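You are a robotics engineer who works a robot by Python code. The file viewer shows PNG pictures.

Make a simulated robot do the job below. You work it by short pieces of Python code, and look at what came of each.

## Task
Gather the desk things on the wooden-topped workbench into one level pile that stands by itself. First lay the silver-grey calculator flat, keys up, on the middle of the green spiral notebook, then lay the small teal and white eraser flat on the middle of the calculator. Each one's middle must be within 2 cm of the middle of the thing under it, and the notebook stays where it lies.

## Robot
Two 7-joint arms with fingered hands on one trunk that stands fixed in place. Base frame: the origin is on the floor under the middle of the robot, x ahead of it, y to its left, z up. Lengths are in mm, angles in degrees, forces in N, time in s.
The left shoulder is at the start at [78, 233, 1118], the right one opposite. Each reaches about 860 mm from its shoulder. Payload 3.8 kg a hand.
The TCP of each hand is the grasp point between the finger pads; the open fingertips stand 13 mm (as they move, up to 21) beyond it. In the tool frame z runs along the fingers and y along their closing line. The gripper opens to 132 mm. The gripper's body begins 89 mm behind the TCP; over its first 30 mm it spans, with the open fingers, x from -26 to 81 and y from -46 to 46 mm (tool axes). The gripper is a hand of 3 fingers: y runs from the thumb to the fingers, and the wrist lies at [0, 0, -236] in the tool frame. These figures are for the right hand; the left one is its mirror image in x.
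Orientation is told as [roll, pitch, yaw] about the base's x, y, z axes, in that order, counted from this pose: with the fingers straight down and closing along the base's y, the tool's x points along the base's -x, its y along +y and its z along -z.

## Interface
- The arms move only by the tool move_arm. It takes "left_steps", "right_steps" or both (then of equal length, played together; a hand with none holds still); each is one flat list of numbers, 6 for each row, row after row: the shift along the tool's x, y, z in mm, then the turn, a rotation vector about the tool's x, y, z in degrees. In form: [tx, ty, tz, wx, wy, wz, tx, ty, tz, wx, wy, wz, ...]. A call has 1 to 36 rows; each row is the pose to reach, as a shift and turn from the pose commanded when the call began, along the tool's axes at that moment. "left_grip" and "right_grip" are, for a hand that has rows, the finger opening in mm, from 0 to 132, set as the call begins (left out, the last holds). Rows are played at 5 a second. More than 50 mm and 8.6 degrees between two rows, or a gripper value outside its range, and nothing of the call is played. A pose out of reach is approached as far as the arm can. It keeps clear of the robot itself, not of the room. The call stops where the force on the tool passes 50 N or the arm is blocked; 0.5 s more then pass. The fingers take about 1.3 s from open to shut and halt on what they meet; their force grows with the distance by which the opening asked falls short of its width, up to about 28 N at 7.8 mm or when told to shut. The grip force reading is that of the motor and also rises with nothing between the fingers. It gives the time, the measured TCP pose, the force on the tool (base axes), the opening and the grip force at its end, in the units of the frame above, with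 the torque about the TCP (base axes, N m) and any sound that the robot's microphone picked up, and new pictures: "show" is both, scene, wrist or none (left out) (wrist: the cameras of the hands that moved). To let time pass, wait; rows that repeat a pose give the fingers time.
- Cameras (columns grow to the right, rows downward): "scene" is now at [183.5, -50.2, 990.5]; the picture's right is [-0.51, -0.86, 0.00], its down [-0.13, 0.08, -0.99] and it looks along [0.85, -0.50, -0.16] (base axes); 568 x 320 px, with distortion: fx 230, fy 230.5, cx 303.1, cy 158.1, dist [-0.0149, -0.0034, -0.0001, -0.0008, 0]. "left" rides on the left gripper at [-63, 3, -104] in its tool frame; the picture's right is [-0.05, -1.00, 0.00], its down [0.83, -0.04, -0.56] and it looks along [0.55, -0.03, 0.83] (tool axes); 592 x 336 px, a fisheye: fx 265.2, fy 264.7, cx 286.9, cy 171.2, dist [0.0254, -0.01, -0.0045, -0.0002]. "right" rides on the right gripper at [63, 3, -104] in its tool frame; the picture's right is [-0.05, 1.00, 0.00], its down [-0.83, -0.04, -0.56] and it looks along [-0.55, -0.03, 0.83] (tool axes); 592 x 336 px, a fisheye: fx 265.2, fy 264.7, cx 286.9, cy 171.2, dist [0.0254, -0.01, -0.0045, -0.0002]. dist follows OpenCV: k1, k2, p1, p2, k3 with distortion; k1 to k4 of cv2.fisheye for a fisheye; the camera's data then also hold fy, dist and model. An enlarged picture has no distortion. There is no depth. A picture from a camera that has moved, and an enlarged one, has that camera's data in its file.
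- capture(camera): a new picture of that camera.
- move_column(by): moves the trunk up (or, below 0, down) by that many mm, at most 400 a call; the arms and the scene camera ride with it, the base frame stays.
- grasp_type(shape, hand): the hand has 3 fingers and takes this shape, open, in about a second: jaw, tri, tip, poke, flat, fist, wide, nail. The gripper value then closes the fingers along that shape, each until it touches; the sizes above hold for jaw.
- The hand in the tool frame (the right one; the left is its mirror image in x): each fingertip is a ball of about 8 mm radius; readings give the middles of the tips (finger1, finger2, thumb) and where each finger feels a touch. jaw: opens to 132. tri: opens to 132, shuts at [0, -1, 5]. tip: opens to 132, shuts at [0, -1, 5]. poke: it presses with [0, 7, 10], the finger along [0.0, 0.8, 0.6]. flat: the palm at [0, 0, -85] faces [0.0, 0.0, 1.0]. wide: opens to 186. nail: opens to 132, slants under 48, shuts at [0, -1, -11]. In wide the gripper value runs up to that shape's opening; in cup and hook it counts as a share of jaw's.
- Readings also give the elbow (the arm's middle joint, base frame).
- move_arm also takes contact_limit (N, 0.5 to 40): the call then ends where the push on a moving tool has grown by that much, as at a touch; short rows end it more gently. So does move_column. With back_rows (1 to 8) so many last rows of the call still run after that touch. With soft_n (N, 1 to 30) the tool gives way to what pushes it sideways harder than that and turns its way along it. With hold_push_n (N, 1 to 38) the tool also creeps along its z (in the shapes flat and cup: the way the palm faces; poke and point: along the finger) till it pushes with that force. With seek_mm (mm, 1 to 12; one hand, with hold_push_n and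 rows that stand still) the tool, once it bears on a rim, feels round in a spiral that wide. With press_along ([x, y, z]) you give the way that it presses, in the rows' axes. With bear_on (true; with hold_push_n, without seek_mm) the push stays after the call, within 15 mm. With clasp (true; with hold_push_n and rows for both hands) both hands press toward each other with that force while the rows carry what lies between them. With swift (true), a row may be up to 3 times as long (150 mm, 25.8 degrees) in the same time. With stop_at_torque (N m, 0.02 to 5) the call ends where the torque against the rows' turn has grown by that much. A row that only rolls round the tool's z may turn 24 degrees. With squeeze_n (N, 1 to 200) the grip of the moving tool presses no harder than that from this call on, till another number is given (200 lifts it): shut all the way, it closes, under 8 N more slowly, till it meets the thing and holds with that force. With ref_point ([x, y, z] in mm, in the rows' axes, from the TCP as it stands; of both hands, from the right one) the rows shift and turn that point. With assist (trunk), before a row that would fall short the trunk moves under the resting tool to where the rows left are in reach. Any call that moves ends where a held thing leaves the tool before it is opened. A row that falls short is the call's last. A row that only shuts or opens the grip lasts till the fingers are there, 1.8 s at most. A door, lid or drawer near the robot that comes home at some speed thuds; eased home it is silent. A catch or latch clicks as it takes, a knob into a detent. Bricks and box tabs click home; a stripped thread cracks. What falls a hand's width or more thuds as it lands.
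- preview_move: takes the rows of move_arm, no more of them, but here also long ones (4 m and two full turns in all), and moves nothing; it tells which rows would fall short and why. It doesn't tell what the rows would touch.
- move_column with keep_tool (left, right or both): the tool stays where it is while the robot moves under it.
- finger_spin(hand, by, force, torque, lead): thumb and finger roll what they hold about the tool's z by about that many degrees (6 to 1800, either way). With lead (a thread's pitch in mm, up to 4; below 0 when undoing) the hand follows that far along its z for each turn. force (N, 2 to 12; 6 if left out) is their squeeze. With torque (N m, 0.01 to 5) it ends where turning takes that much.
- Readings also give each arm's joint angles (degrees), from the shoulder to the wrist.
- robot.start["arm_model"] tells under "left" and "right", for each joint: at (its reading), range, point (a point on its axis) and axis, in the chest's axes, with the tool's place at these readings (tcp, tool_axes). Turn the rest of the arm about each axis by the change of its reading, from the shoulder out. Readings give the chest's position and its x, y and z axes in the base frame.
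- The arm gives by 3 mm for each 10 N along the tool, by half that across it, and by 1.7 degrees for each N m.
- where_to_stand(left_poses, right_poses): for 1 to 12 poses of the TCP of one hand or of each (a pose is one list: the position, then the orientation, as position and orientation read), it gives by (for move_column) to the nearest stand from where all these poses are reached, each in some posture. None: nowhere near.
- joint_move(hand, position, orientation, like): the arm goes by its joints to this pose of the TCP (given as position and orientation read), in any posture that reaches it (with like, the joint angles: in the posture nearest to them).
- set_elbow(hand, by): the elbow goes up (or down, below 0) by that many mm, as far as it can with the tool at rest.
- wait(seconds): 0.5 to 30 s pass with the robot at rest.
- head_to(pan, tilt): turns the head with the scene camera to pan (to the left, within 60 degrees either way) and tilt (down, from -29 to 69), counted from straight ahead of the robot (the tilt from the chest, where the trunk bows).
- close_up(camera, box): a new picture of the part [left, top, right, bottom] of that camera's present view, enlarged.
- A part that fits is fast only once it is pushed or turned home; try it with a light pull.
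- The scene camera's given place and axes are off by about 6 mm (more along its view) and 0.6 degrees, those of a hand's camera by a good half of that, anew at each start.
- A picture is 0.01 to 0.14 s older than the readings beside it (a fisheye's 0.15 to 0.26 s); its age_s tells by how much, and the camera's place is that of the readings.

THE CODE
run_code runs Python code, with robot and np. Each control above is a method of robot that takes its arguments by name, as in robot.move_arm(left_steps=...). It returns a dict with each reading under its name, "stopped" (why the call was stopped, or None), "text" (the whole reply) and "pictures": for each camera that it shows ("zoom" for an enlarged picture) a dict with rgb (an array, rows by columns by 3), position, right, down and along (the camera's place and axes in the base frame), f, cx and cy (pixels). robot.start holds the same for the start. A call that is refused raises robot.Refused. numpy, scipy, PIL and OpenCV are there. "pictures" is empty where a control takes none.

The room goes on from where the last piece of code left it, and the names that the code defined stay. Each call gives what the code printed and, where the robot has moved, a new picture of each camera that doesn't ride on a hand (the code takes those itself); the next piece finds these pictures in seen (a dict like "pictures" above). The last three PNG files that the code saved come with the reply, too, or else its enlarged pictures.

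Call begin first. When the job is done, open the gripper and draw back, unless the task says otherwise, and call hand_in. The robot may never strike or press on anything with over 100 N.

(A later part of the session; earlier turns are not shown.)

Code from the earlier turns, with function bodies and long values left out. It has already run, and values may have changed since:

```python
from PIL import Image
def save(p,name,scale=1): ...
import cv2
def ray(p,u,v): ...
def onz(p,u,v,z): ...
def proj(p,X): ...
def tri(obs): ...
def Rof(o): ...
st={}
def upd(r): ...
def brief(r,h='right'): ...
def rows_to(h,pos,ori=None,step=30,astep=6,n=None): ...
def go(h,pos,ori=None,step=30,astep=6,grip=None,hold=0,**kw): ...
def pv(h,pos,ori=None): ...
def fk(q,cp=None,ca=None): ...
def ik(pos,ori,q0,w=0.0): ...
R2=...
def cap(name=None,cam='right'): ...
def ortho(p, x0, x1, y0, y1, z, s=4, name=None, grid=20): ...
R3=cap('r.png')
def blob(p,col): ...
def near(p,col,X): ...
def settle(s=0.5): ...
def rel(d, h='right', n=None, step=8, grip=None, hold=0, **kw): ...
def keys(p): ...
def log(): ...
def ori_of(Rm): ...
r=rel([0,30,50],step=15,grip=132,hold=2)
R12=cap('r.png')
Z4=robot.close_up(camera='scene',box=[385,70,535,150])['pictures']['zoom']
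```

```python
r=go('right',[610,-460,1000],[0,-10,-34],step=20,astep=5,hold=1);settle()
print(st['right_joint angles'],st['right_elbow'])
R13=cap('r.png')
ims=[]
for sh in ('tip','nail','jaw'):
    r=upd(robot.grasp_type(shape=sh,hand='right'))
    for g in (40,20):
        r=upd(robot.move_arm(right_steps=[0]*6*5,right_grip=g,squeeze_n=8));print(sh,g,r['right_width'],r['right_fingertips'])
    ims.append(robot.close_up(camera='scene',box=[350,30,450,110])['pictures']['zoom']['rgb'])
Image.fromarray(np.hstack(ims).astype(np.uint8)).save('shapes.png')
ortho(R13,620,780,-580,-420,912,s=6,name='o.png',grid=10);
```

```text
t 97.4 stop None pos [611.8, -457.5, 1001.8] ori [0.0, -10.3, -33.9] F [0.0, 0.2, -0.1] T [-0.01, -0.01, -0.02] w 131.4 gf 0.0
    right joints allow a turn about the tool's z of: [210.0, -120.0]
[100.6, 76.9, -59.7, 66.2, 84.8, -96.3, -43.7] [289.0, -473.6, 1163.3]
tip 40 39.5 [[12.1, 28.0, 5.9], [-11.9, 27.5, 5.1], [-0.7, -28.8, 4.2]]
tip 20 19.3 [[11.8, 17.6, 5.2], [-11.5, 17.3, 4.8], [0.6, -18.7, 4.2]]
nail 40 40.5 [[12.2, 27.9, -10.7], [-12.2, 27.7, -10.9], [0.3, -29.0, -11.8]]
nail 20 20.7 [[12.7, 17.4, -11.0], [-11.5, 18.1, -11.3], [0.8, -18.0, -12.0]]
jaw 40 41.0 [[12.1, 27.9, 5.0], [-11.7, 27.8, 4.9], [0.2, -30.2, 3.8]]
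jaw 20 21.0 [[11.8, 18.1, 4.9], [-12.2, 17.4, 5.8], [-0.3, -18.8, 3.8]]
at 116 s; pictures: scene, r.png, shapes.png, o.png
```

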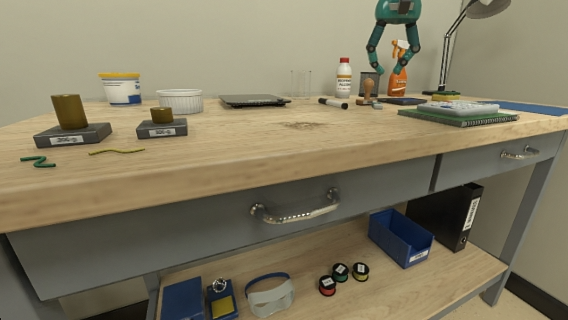

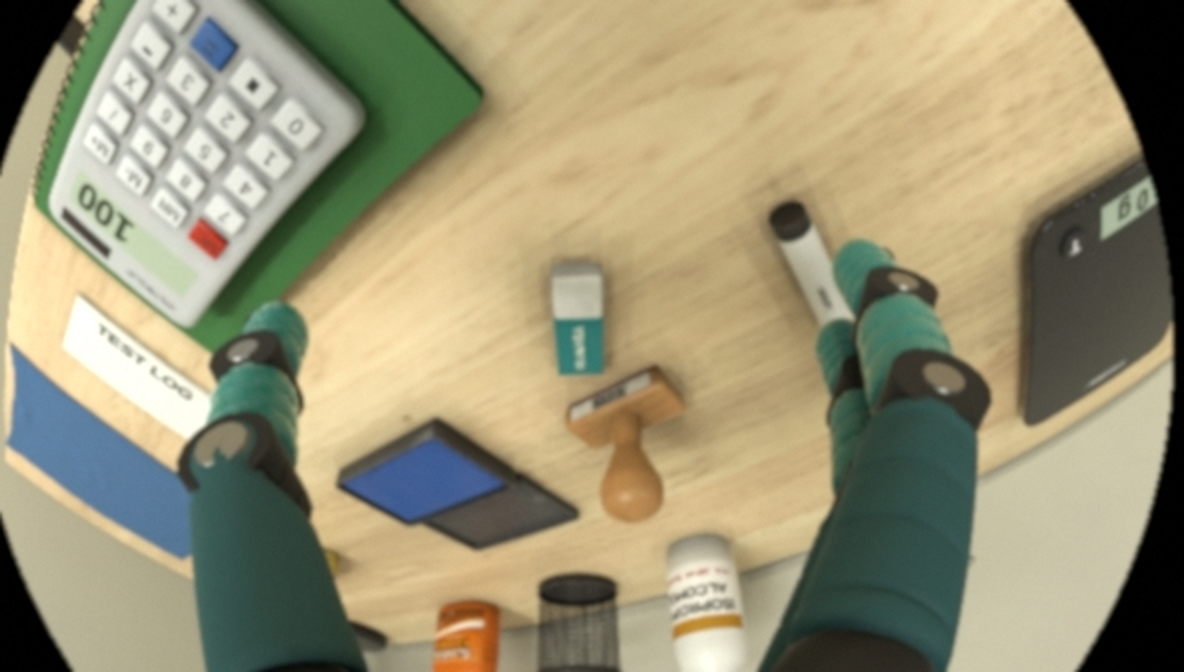

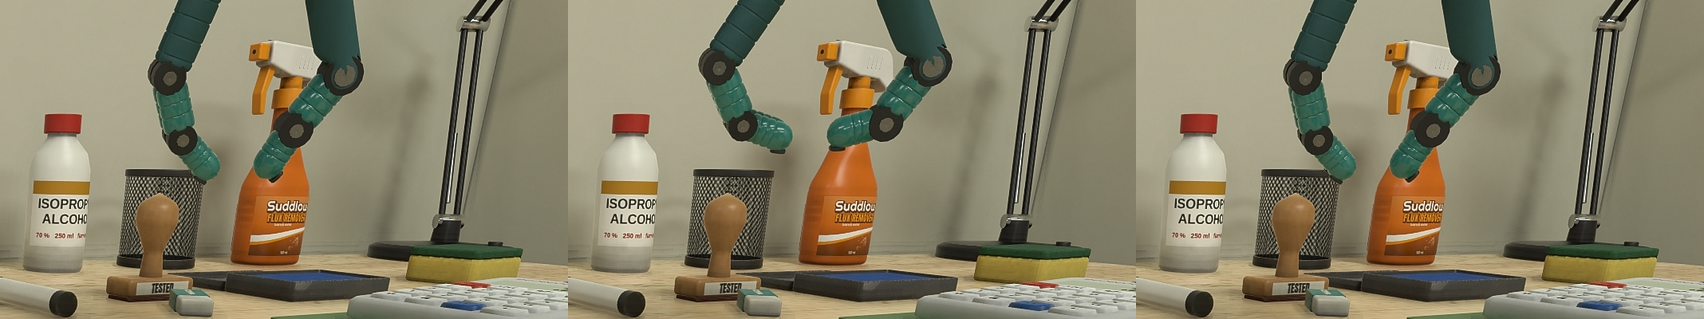

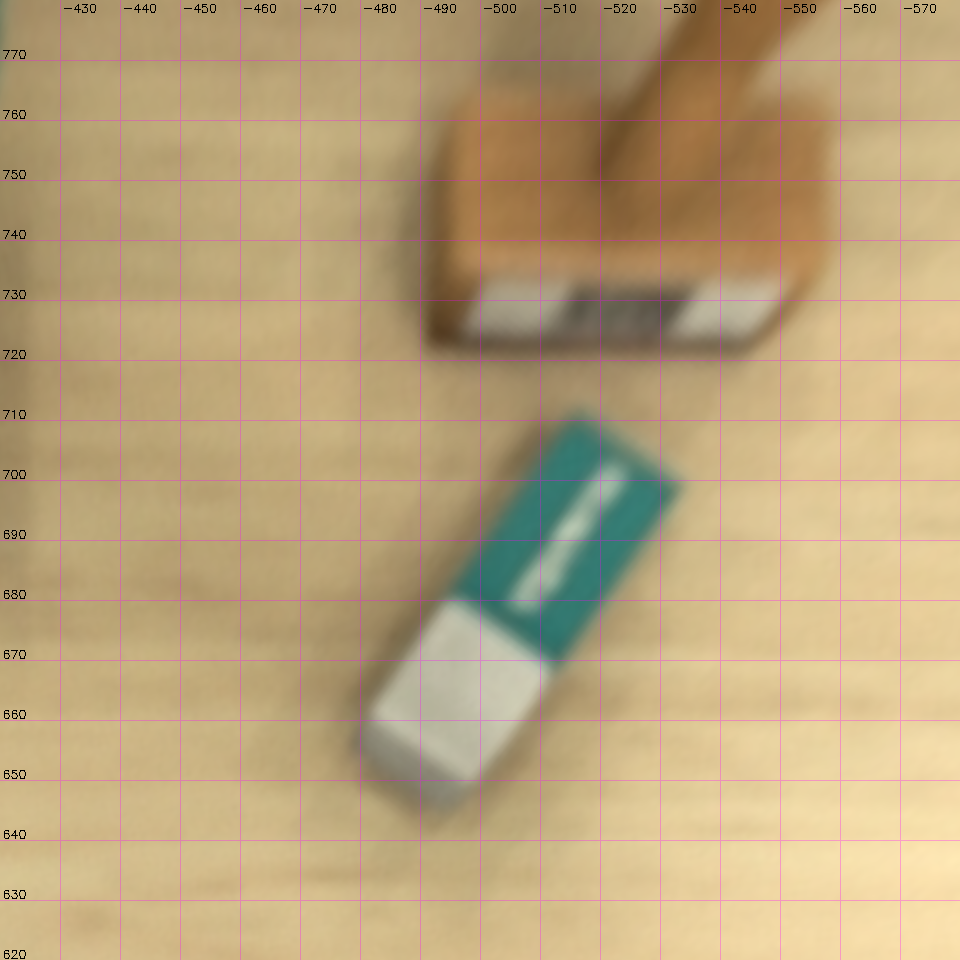

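```python
r=upd(robot.move_arm(right_steps=[0]*6*3,right_grip=38));settle()
pv('right',[672,-502,940],[0,-12,-35.3])
r=go('right',[650,-486,960],[0,-12,-35.3],step=12,hold=1);settle()
R14=cap()
r=go('right',[672,-502,938],[0,-12,-35.3],step=6,hold=1,contact_limit=3);settle();brief(st|{'text':''})
print(st['right_joint angles'],st['right_elbow'],st['right_fingertips'])
R15=cap('r.png')
ortho(R15,620,780,-580,-420,911,s=6,name='o.png',grid=10);
Z5=robot.close_up(camera='scene',box=[340,70,420,120])['pictures']['zoom'];save(Z5,'z1.png',2)
```

```text
every row is in reach
right fingertips at the last pose, as now bent (base frame): [[679.0, -475.0, 932.0], [698.0, -488.0, 937.0], [656.0, -526.0, 936.0]]
t 119.7 stop None pos [648.8, -487.2, 959.7] ori [0.1, -12.1, -35.2] F [-0.4, -0.5, 0.5] T [-0.02, -0.01, 0.02] w 38.5 gf 0.1
    right joints allow a turn about the tool's z of: [220.0, -120.0]
t 122.6 stop None pos [672.1, -503.4, 937.6] ori [0.2, -12.1, -35.2] F [-1.1, -0.2, 0.2] T [-0.02, 0.0, 0.01] w 38.5 gf 0.1
    right joints allow a turn about the tool's z of: [230.0, -110.0]
t 123.1 stop None pos [672.1, -503.5, 937.7] ori [0.2, -12.1, -35.2] F [-0.8, 0.2, 0.4] T [0.02, 0.0, 0.0] w 38.5 gf 0.0
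    
[100.2, 63.3, -61.5, 36.9, 78.9, -86.5, -58.9] [336.0, -421.6, 1139.6] [[12.4, 26.3, 5.0], [-12.3, 27.1, 5.5], [-0.5, -28.3, 3.7]]
at 124 s; pictures: scene, r.png, o.png, z1.png
```

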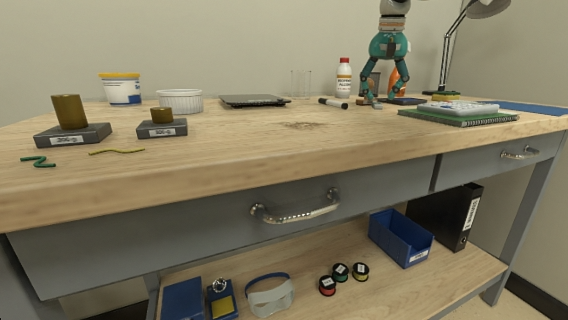

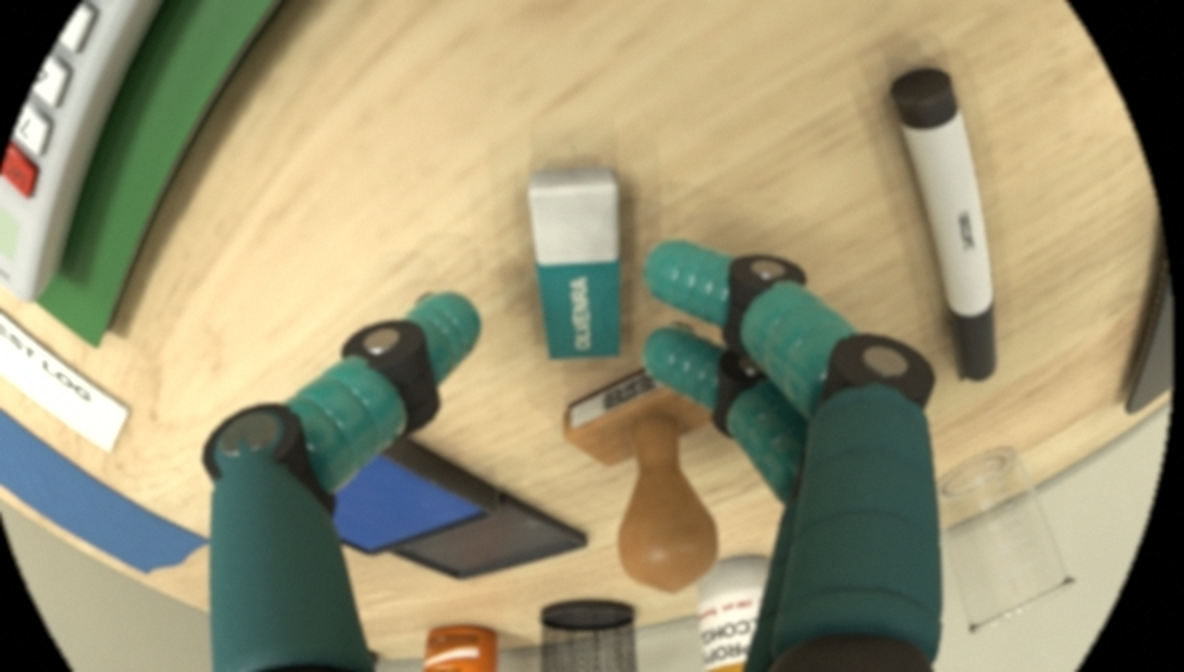

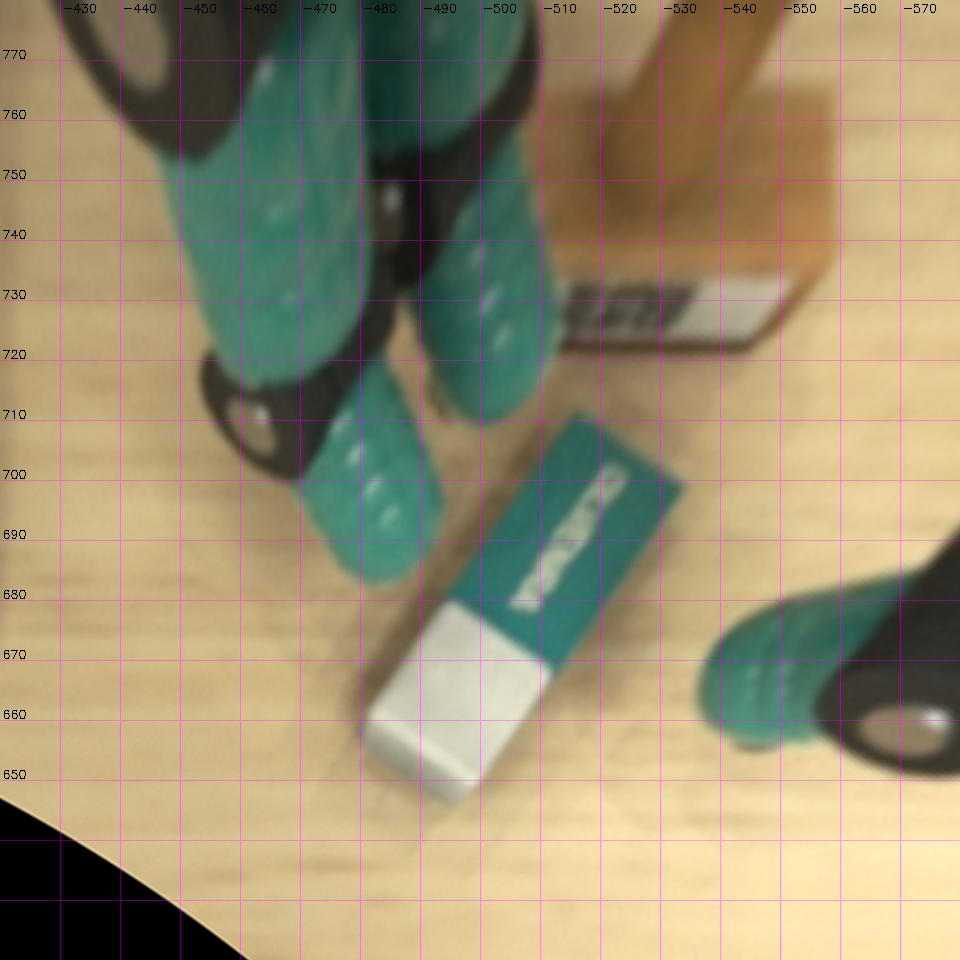

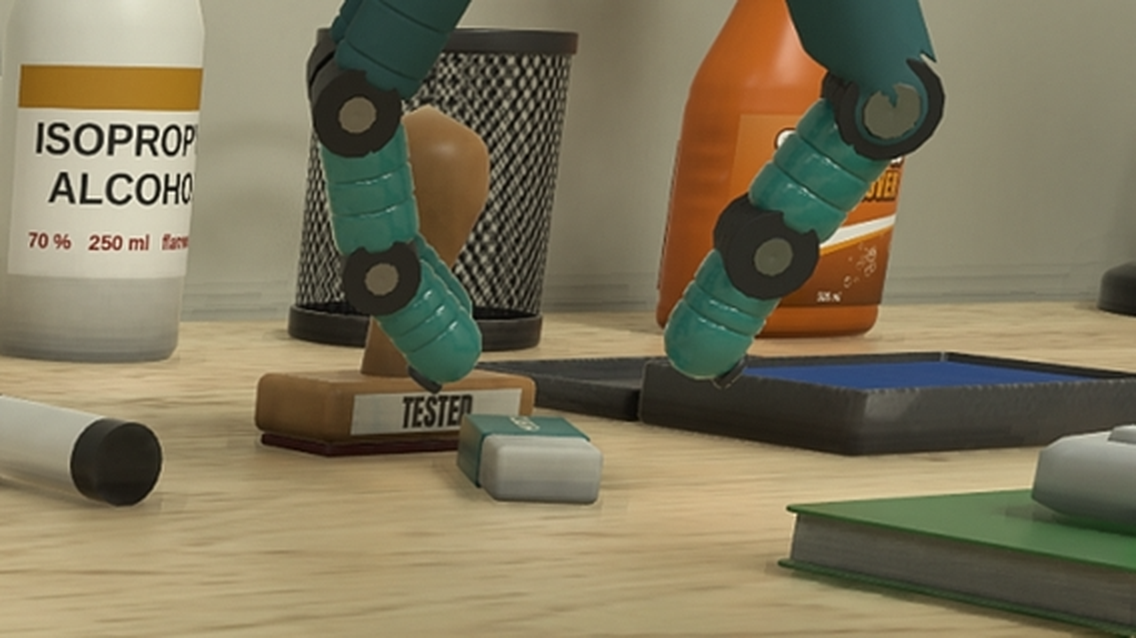

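```python
pv('right',[676.5,-502.8,924],[2,-9.5,-35.3])
r=go('right',[676.5,-502.8,926],[2,-9.5,-35.3],step=2,astep=0.5,hold=1,contact_limit=3);settle();brief(st|{'text':''});print(st['right_joint angles'])
if r['stopped'] is None:
    r=rel([0,0,-13],step=0.75,contact_limit=2);settle();brief(st|{'text':''});print(st['right_joint angles'],st['right_fingertips'])
R16=cap('r.png')
Z5=robot.close_up(camera='scene',box=[340,70,420,120])['pictures']['zoom'];save(Z5,'z1.png',2)
```

```text
every row is in reach
right fingertips at the last pose, as now bent (base frame): [[684.0, -473.0, 918.0], [703.0, -487.0, 922.0], [662.0, -524.0, 919.0]]
t 125.4 stop None pos [676.7, -500.3, 925.9] ori [1.6, -9.4, -35.7] F [1.2, -0.3, -1.0] T [-0.03, 0.01, -0.01] w 38.5 gf 0.0
    right joints allow a turn about the tool's z of: [250.0, -100.0]
t 125.9 stop None pos [676.6, -500.4, 925.9] ori [1.6, -9.5, -35.7] F [-0.5, 0.1, -0.4] T [-0.04, -0.01, -0.04] w 38.5 gf 0.0
    
[102.1, 57.8, -61.1, 24.1, 79.6, -86.5, -65.7]
t 129.9 stop stopped in row 18 (right hand): the force on the tool changed by as much as was asked; the commanded pose now lies on the row's line, as far along as the tool got pos [677.7, -501.9, 915.8] ori [1.7, -9.4, -35.8] F [-0.7, 0.8, 1.8] T [0.02, 0.0, 0.02] w 37.9 gf 0.1
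    right_touch: [[15.7, 26.5, 14.6], -, -]
    right joints allow a turn about the tool's z of: [250.0, -100.0]
    stopped in row 18 (right hand): the force on the tool changed by as much as was asked; the commanded pose now lies on the row's line, as far along as the tool got
t 130.4 stop None pos [677.8, -501.9, 915.8] ori [1.6, -9.5, -35.7] F [-0.5, -0.3, 0.4] T [0.0, -0.04, 0.02] w 38.0 gf 0.1
    
[101.3, 57.0, -60.7, 22.9, 79.5, -85.4, -66.4] [[12.4, 26.3, 5.0], [-12.3, 27.1, 5.5], [-0.5, -28.3, 3.7]]
at 131 s; pictures: scene, r.png, z1.png
```

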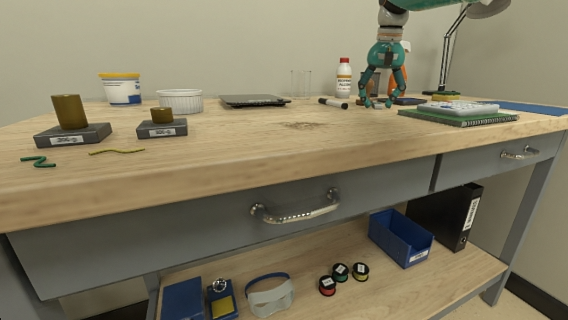

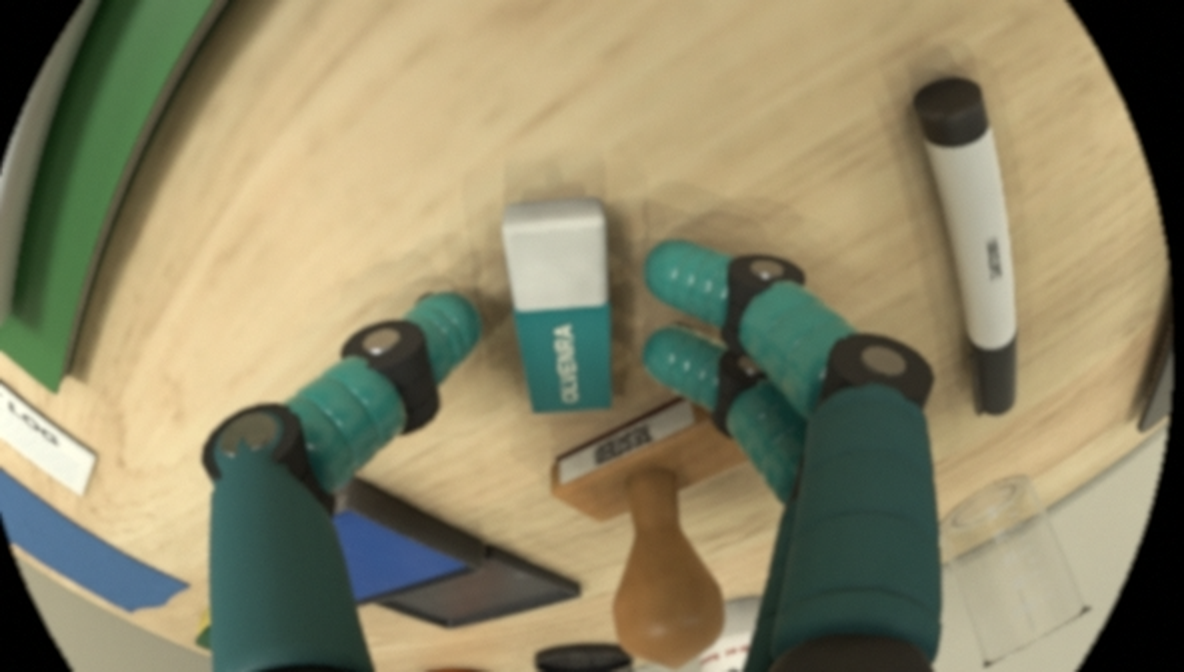

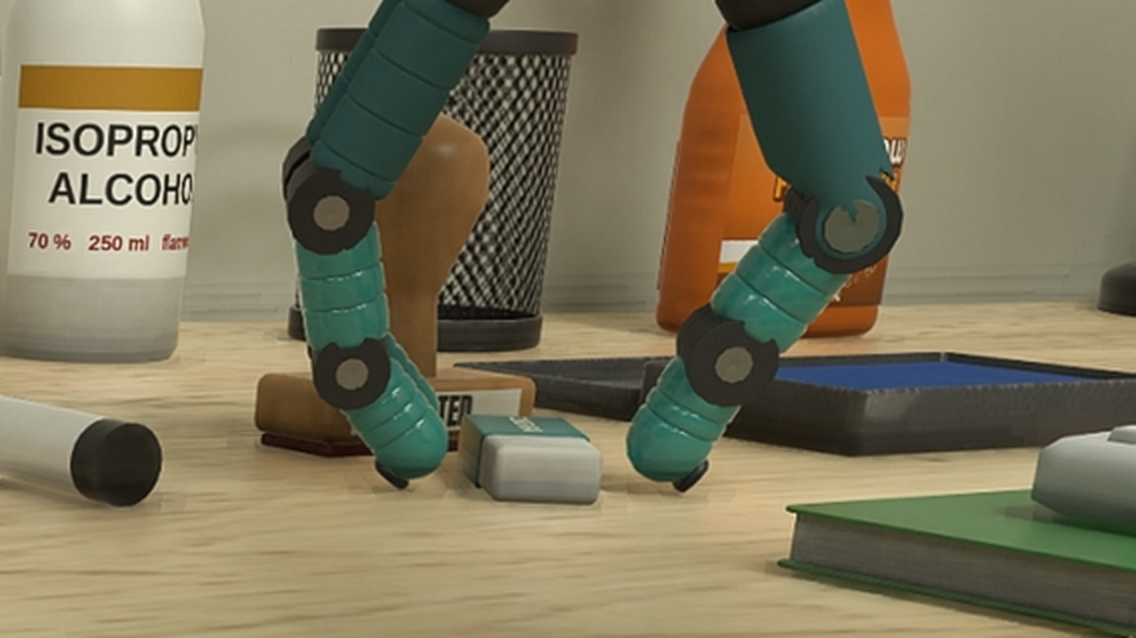

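```python
r=rel([0,0,0],n=1,grip=28,hold=2);print(r['right_fingertips'])
r=rel([0,0,0],n=1,grip=0,hold=7,squeeze_n=4);print(r['right_fingertips'],r['right_mean force'])
def epos(p):
    im=np.asarray(p['rgb']).astype(float)[85:160,235:325]
    m=(im[...,2]>0.88*im[...,0])&(im[...,0]>150)
    n,lab,stt,c=cv2.connectedComponentsWithStats(m.astype(np.uint8));i=1+np.argmax(stt[1:,4]);return np.r_[c[i]+[235,85],stt[i,4]]
def elog():
    r=settle(0.5);p=robot.capture(camera='right')['pictures']['right'];k=epos(p)
    print('t',r['t'],'pos',r['right_position'],'ori',r['right_orientation'],'F',r.get('right_mean force'),'w',r['right_width'],'gf',r['right_gripper_force'],'touch',r.get('right_touch'),'e',k)
    return p,k
R17,e0=elog();gE=dict(st)
Z5=robot.close_up(camera='scene',box=[340,70,420,120])['pictures']['zoom'];save(Z5,'z0.png',2)
for i in range(4):
    rel([-0.5,0.3,2],n=1)
    p,e=elog()
    if np.abs(e-e0)[:2].max()>2.5:break
save(p,'r.png',2)
Z5=robot.close_up(camera='scene',box=[340,70,420,120])['pictures']['zoom'];save(Z5,'z1.png',2)
```

```text
t 132.3 stop None pos [677.7, -502.0, 915.9] ori [1.6, -9.5, -35.7] F [0.1, -0.5, 2.0] T [0.03, 0.0, 0.03] w 27.3 gf 0.1
    right_touch: [[16.4, 20.0, 14.1], -, -]
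    right joints allow a turn about the tool's z of: [250.0, -100.0]
[[11.5, 21.1, 4.9], [-11.9, 21.5, 6.4], [-0.1, -23.8, 4.6]]
t 134.6 stop None pos [677.9, -501.5, 916.2] ori [1.8, -9.3, -35.8] F [1.0, 0.9, 2.5] T [0.03, -0.03, 0.0] w 17.1 gf 3.9
    right_touch: [[14.0, 12.8, 10.1], [-11.7, 11.1, 7.0], [-0.2, -10.9, 4.7]]
    right joints allow a turn about the tool's z of: [250.0, -100.0]
[[11.1, 16.5, 6.2], [-12.4, 17.6, 6.7], [0.0, -17.8, 4.4]] [0.5, 0.46, 2.0]
t 135.1 pos [677.9, -501.5, 916.2] ori [1.8, -9.3, -35.8] F [0.81, 0.33, 1.87] w 17.1 gf 3.6 touch [[13.7, 13.5, 10.3], [-10.5, 10.9, 6.6], [-0.6, -10.9, 4.9]] e [ 277.1  130.6 1991. ]
t 135.6 stop None pos [676.9, -501.8, 917.3] ori [1.6, -9.5, -35.6] F [0.6, 0.1, 0.2] T [0.02, 0.02, -0.02] w 17.1 gf 4.0
    right_touch: [[10.5, 10.4, 5.2], [-10.8, 10.9, 8.6], [0.5, -11.3, 5.5]]
    right joints allow a turn about the tool's z of: [240.0, -100.0]
t 136.1 pos [677.0, -501.4, 917.4] ori [1.7, -9.5, -35.6] F [0.14, 0.09, -0.18] w 17.1 gf 4.4 touch [[11.7, 10.7, 4.7], [-10.5, 10.8, 7.3], [-0.2, -11.2, 5.0]] e [ 276.8  130.6 1969. ]
t 136.6 stop None pos [676.1, -499.6, 919.4] ori [1.6, -9.5, -35.7] F [-0.3, 0.2, -1.2] T [0.01, 0.01, 0.0] w 17.1 gf 4.4
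    right_touch: [[11.3, 11.2, 5.3], [-10.7, 11.0, 7.8], [0.0, -11.1, 5.9]]
    right joints allow a turn about the tool's z of: [240.0, -100.0]
t 137.1 pos [676.1, -499.8, 919.6] ori [1.6, -9.5, -35.6] F [-0.33, 0.04, -0.09] w 17.1 gf 4.1 touch [[11.5, 10.8, 4.5], [-11.7, 11.1, 7.7], [-0.2, -11.7, 5.3]] e [ 276.5  130.5 1932. ]
t 137.7 stop None pos [675.9, -501.0, 922.1] ori [1.5, -9.4, -35.6] F [0.2, 1.2, 0.0] T [0.0, 0.01, 0.0] w 17.1 gf 4.2
    right_touch: [[10.7, 10.8, 5.5], [-10.7, 11.2, 7.5], [0.5, -11.4, 5.1]]
    right joints allow a turn about the tool's z of: [240.0, -100.0]
t 138.2 pos [676.0, -501.1, 922.2] ori [1.6, -9.5, -35.6] F [0.19, -0.46, -0.34] w 17.1 gf 4.1 touch [[11.4, 11.2, 5.3], [-11.4, 11.4, 7.9], [0.6, -10.6, 5.1]] e [ 276.6  130.7 1947. ]
t 138.7 stop None pos [673.6, -501.6, 924.2] ori [1.8, -9.4, -35.7] F [0.4, -0.8, -1.3] T [0.02, 0.04, -0.02] w 17.1 gf 4.3
    right_touch: [[11.2, 11.1, 4.7], [-11.2, 11.3, 7.2], [0.4, -10.8, 5.9]]
    right joints allow a turn about the tool's z of: [240.0, -100.0]
t 139.2 pos [673.8, -501.2, 924.1] ori [1.8, -9.4, -35.7] F [-0.28, -0.1, -0.63] w 17.1 gf 4.5 touch [[10.4, 10.9, 5.3], [-11.5, 11.4, 7.2], [0.6, -10.8, 5.6]] e [ 276.7  130.6 1950. ]
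at 139 s; pictures: scene, z0.png, r.png, z1.png
```

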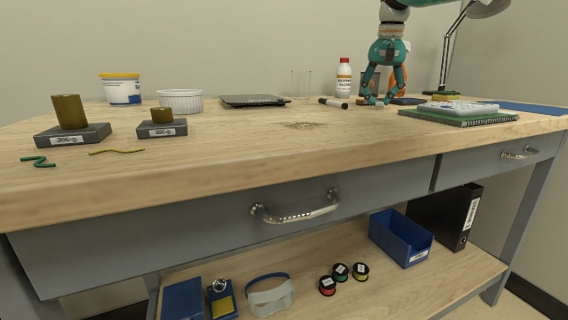

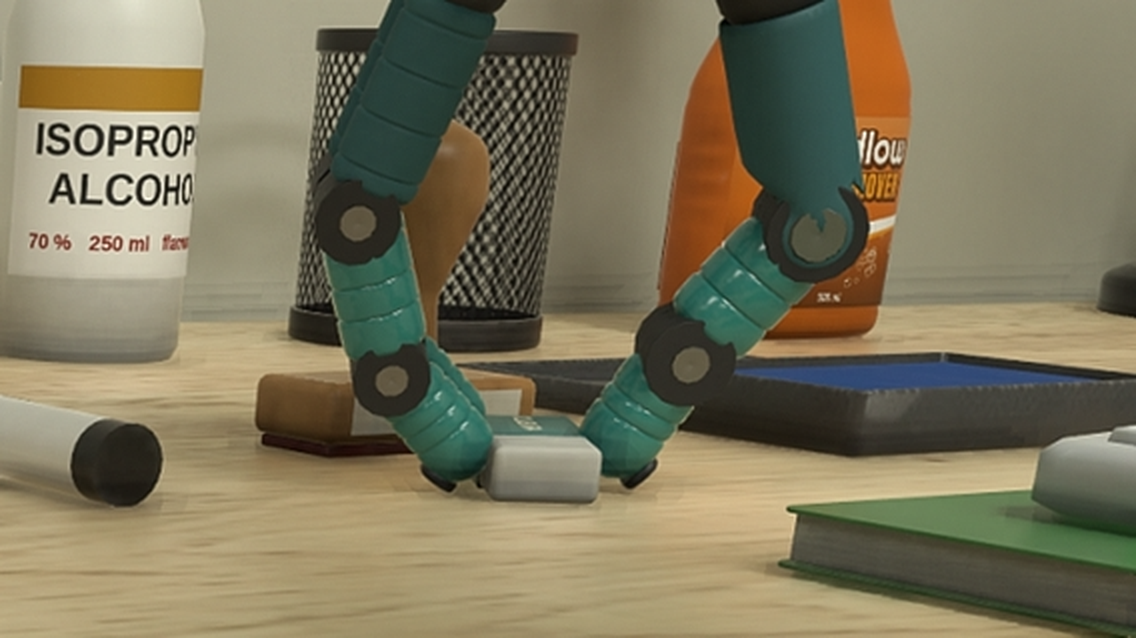

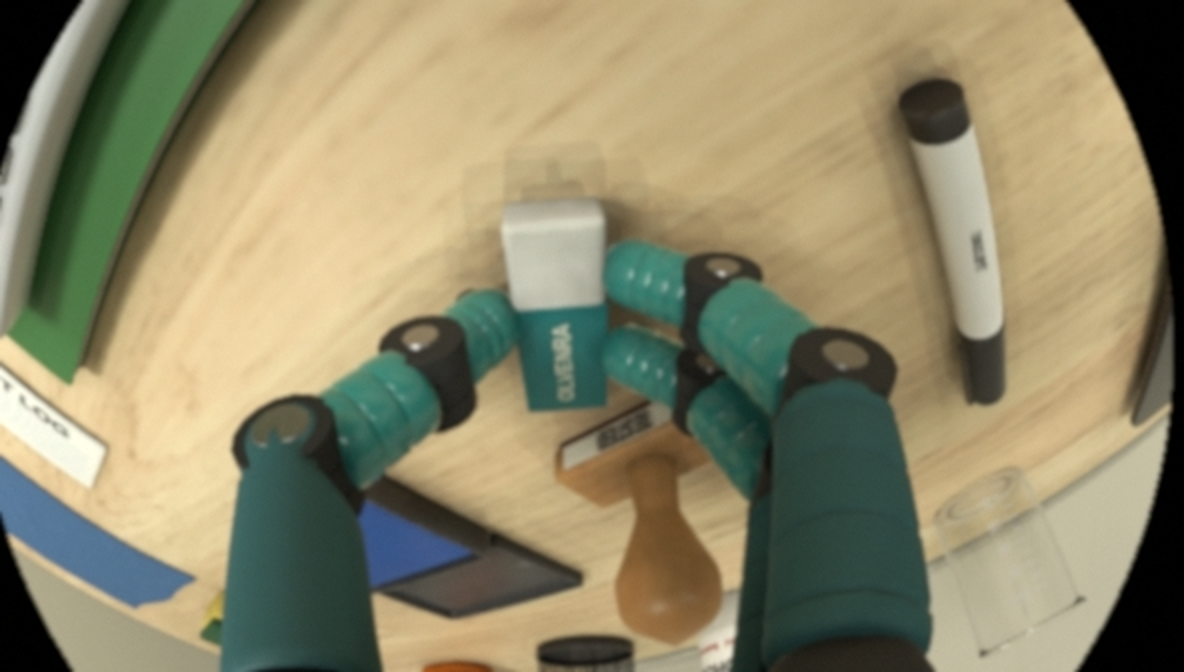

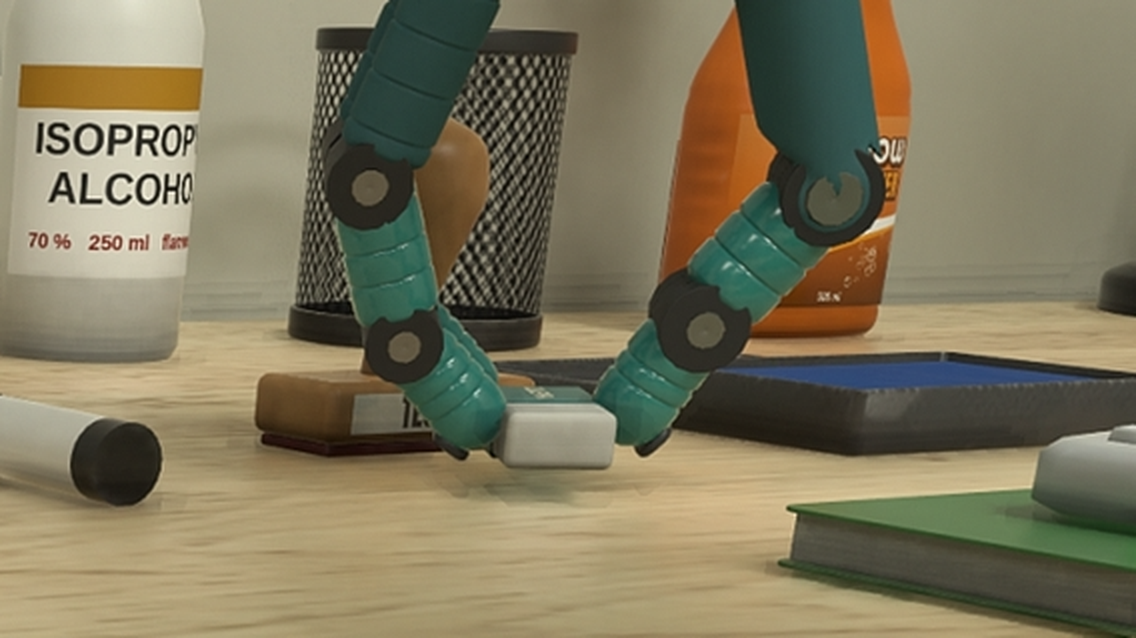

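```python
Rg=Rof(gE['right_orientation']);offE=Rg.T@(np.array([680,-507.3,905.5])-np.array(gE['right_position']));print(offE)
oE=[1.7,-9.8,-90.3]
tg=np.array([500.5,-571.5,960])-Rof(oE)@offE;print(tg)
r=go('right',[640,-485,965],[1.7,-9.4,-35.7],step=6,hold=1);p,e=elog()
pv('right',tg,oE)
if np.abs(e-e0)[:2].max()<2.5:
    r=go('right',tg,oE,step=8,astep=2,hold=1);p,e=elog()
print(st['right_joint angles'],st['right_elbow'])
R18=p;save(p,'r.png',2)
Z6=robot.close_up(camera='scene',box=[410,75,510,135])['pictures']['zoom'];save(Z6,'z1.png',2)
```

```text
[-3.3 -3.8 11.3]
[ 504.  -566.3  970.6]
t 141.5 stop None pos [640.5, -483.4, 964.5] ori [1.6, -9.5, -35.6] F [0.0, -0.4, 0.3] T [0.0, 0.03, 0.02] w 17.1 gf 3.8
    right_touch: [[11.1, 10.2, 4.1], [-10.9, 12.0, 8.0], [0.1, -11.2, 4.7]]
    right joints allow a turn about the tool's z of: [220.0, -120.0]
t 142.0 pos [640.5, -483.6, 964.3] ori [1.6, -9.4, -35.6] F [0.12, -0.06, -0.28] w 17.1 gf 3.7 touch [[11.1, 10.8, 5.4], [-10.5, 10.7, 8.4], [0.0, -11.3, 5.6]] e [ 276.5  130.4 1820. ]
every row is in reach
right fingertips at the last pose, as now bent (base frame): [[522.0, -556.0, 963.0], [522.0, -580.0, 967.0], [487.0, -568.0, 966.0]]
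t 148.0 stop None pos [505.1, -568.1, 970.9] ori [1.6, -9.6, -90.4] F [-0.1, -0.3, -0.3] T [-0.02, 0.01, 0.02] w 17.1 gf 4.2
    right_touch: [[11.4, 9.8, 5.0], [-10.6, 10.7, 7.7], [0.2, -11.6, 6.4]]
    right joints allow a turn about the tool's z of: [160.0, -170.0]
t 148.5 pos [505.4, -567.8, 970.9] ori [1.6, -9.6, -90.3] F [0.12, -0.24, -0.14] w 17.1 gf 4.2 touch [[11.7, 9.6, 4.7], [-11.9, 10.0, 6.7], [-0.2, -12.1, 4.9]] e [243.8  92.2 192. ]
[87.8, 95.1, -57.3, 77.3, 89.3, -95.5, 5.3] [201.3, -531.7, 1170.0]
at 148 s; pictures: scene, r.png, z1.png
```

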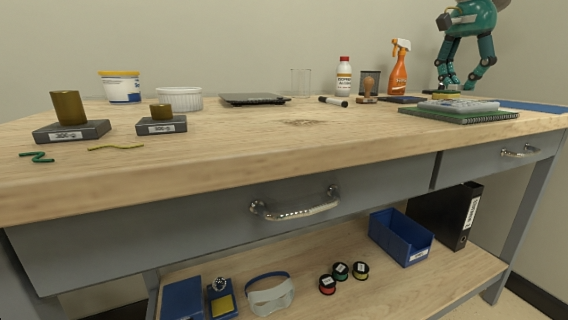

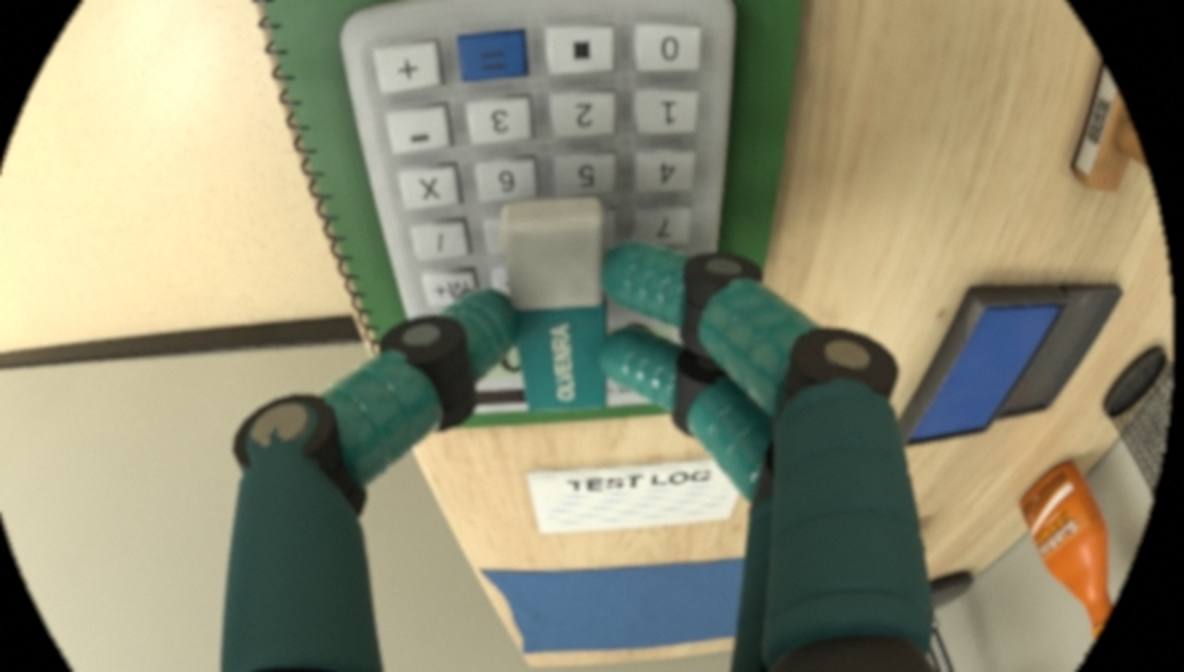

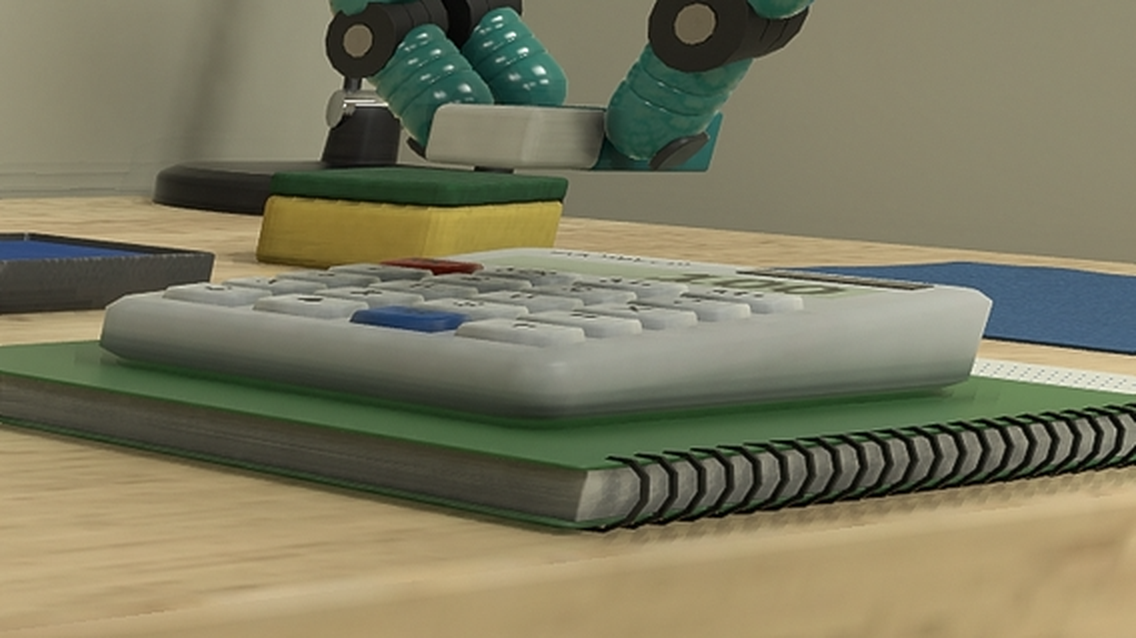

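```python
r=upd(robot.move_column(by=-30,keep_tool='right'));brief(r);settle();brief(st|{'text':''})
r=upd(robot.head_to(pan=-55,tilt=0));settle()
r=go('right',[504,-566.5,958],[1.7,-9.6,-90.3],step=2,hold=1,contact_limit=2);settle();brief(st|{'text':''})
R19=cap('r.png')
S2=robot.capture(camera='scene')['pictures']['scene'];print(S2['position'])
u=proj(S2,[500,-571,935]);print(u)
boxE=[int(u[0]-42),int(u[1]-26),int(u[0]+42),int(u[1]+22)]
Z7=robot.close_up(camera='scene',box=boxE)['pictures']['zoom'];save(Z7,'z1.png',2)
print('blue',tri([(p,*near(p,'blue',[489,-514,928])) for p in(R12,R13,R18,R19)]))
print('red',tri([(p,*near(p,'red',[533,-584,932])) for p in(R12,R13)]))
```

```text
t 149.7 stop None pos [505.2, -567.2, 971.5] ori [1.6, -9.6, -90.3] F [-0.1, 0.0, -0.4] T [-0.04, 0.0, 0.02] w 17.1 gf 3.8
    right_touch: [[11.2, 10.4, 5.3], [-11.5, 9.8, 7.1], [-0.2, -12.6, 4.6]]
t 150.2 stop None pos [505.3, -567.3, 971.0] ori [1.6, -9.6, -90.3] F [-0.4, 0.3, -1.0] T [0.03, 0.0, -0.03] w 17.1 gf 3.9
    
t 153.7 stop None pos [503.6, -567.0, 958.8] ori [1.5, -9.6, -90.3] F [-0.1, 0.1, 0.3] T [-0.01, 0.01, -0.01] w 17.1 gf 4.6
    right_touch: [[11.6, 10.1, 3.8], [-11.6, 10.4, 7.2], [0.8, -12.2, 5.3]]
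    right joints allow a turn about the tool's z of: [160.0, -170.0]
t 154.2 stop None pos [504.0, -566.9, 958.8] ori [1.6, -9.6, -90.3] F [-0.3, -0.1, -1.4] T [-0.03, 0.01, 0.0] w 17.1 gf 3.9
    
[162.1 -68.7 979.5]
[344.8 175.2]
blue (array([ 490.4, -514.1,  932.4]), [[-0.8, 0.7], [-1.0, -2.0], [2.2, 0.7], [2.3, -1.0]])
red (array([ 532.8, -579.9,  937.1]), [[0.8, 0.4], [-0.3, -0.8]])
at 155 s; pictures: scene, r.png, z1.png
```

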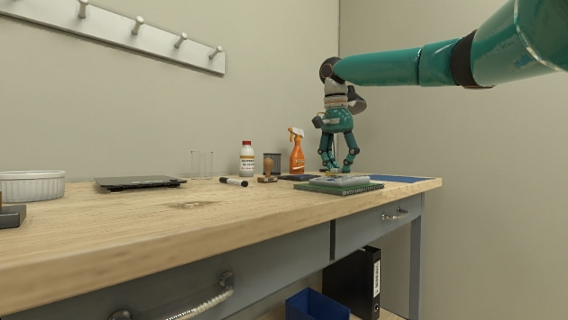

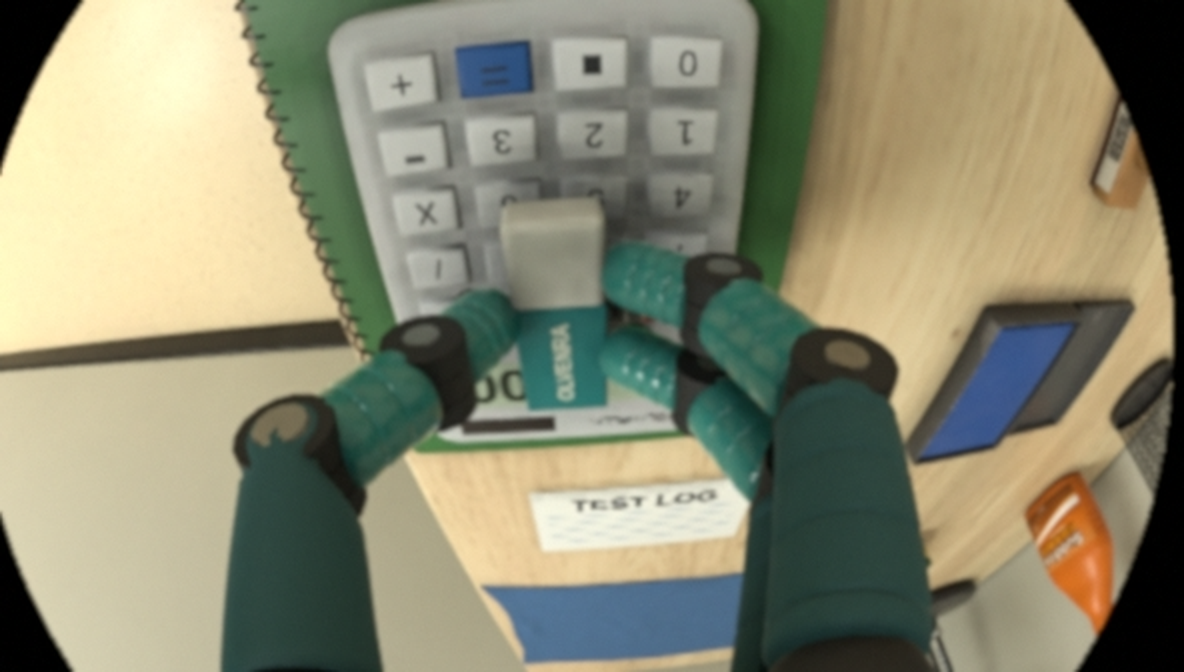

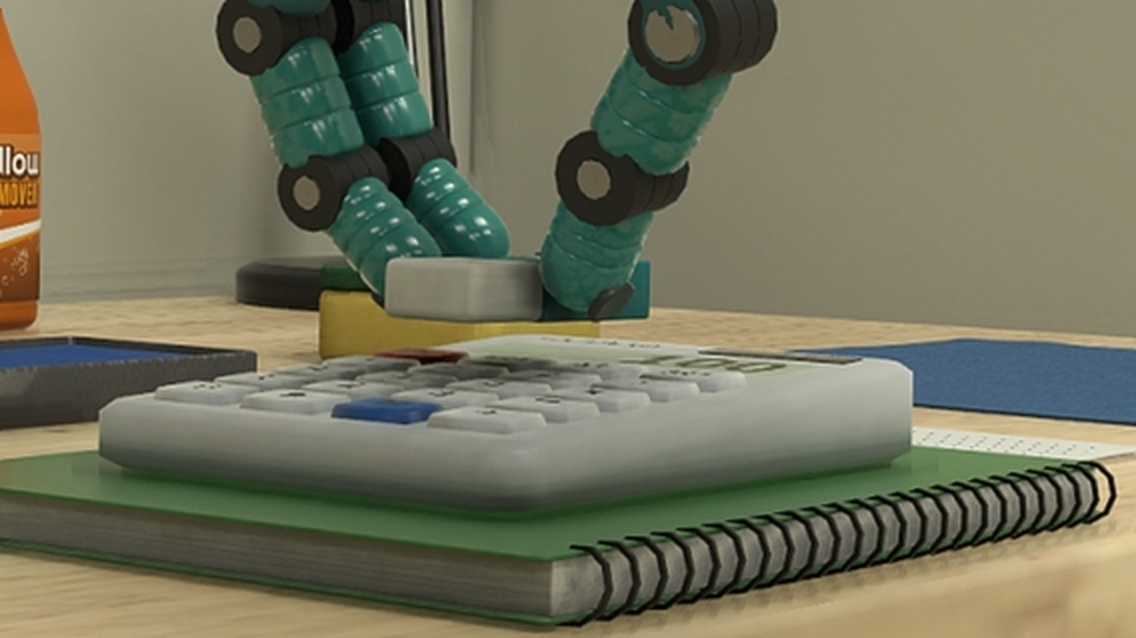

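```python
r=rel([0,0,-5],step=0.7,contact_limit=1.5);r=settle(1);brief(r);print(r['right_mean force'])
boxF=[int(u[0]-26),int(u[1]-13),int(u[0]+22),int(u[1]+14)]
Z7=robot.close_up(camera='scene',box=boxF)['pictures']['zoom'];save(Z7,'z1.png',2)
R20=cap('r.png')
```

```text
t 156.5 stop None pos [504.5, -566.4, 954.1] ori [1.6, -9.6, -90.3] F [1.2, 0.0, -0.2] T [0.02, -0.02, 0.0] w 17.1 gf 3.8
    right_touch: [[11.2, 9.6, 4.4], [-11.6, 10.3, 7.0], [0.7, -11.4, 5.0]]
    right joints allow a turn about the tool's z of: [160.0, -170.0]
t 157.5 stop None pos [504.5, -566.4, 954.1] ori [1.6, -9.6, -90.3] F [0.1, 0.0, 0.5] T [-0.01, -0.01, -0.01] w 17.1 gf 4.4
    right_touch: [[11.5, 10.2, 5.1], [-11.2, 9.0, 7.1], [-0.6, -12.5, 5.6]]
[0.03, 0.17, -0.32]
at 158 s; pictures: scene, z1.png, r.png
```

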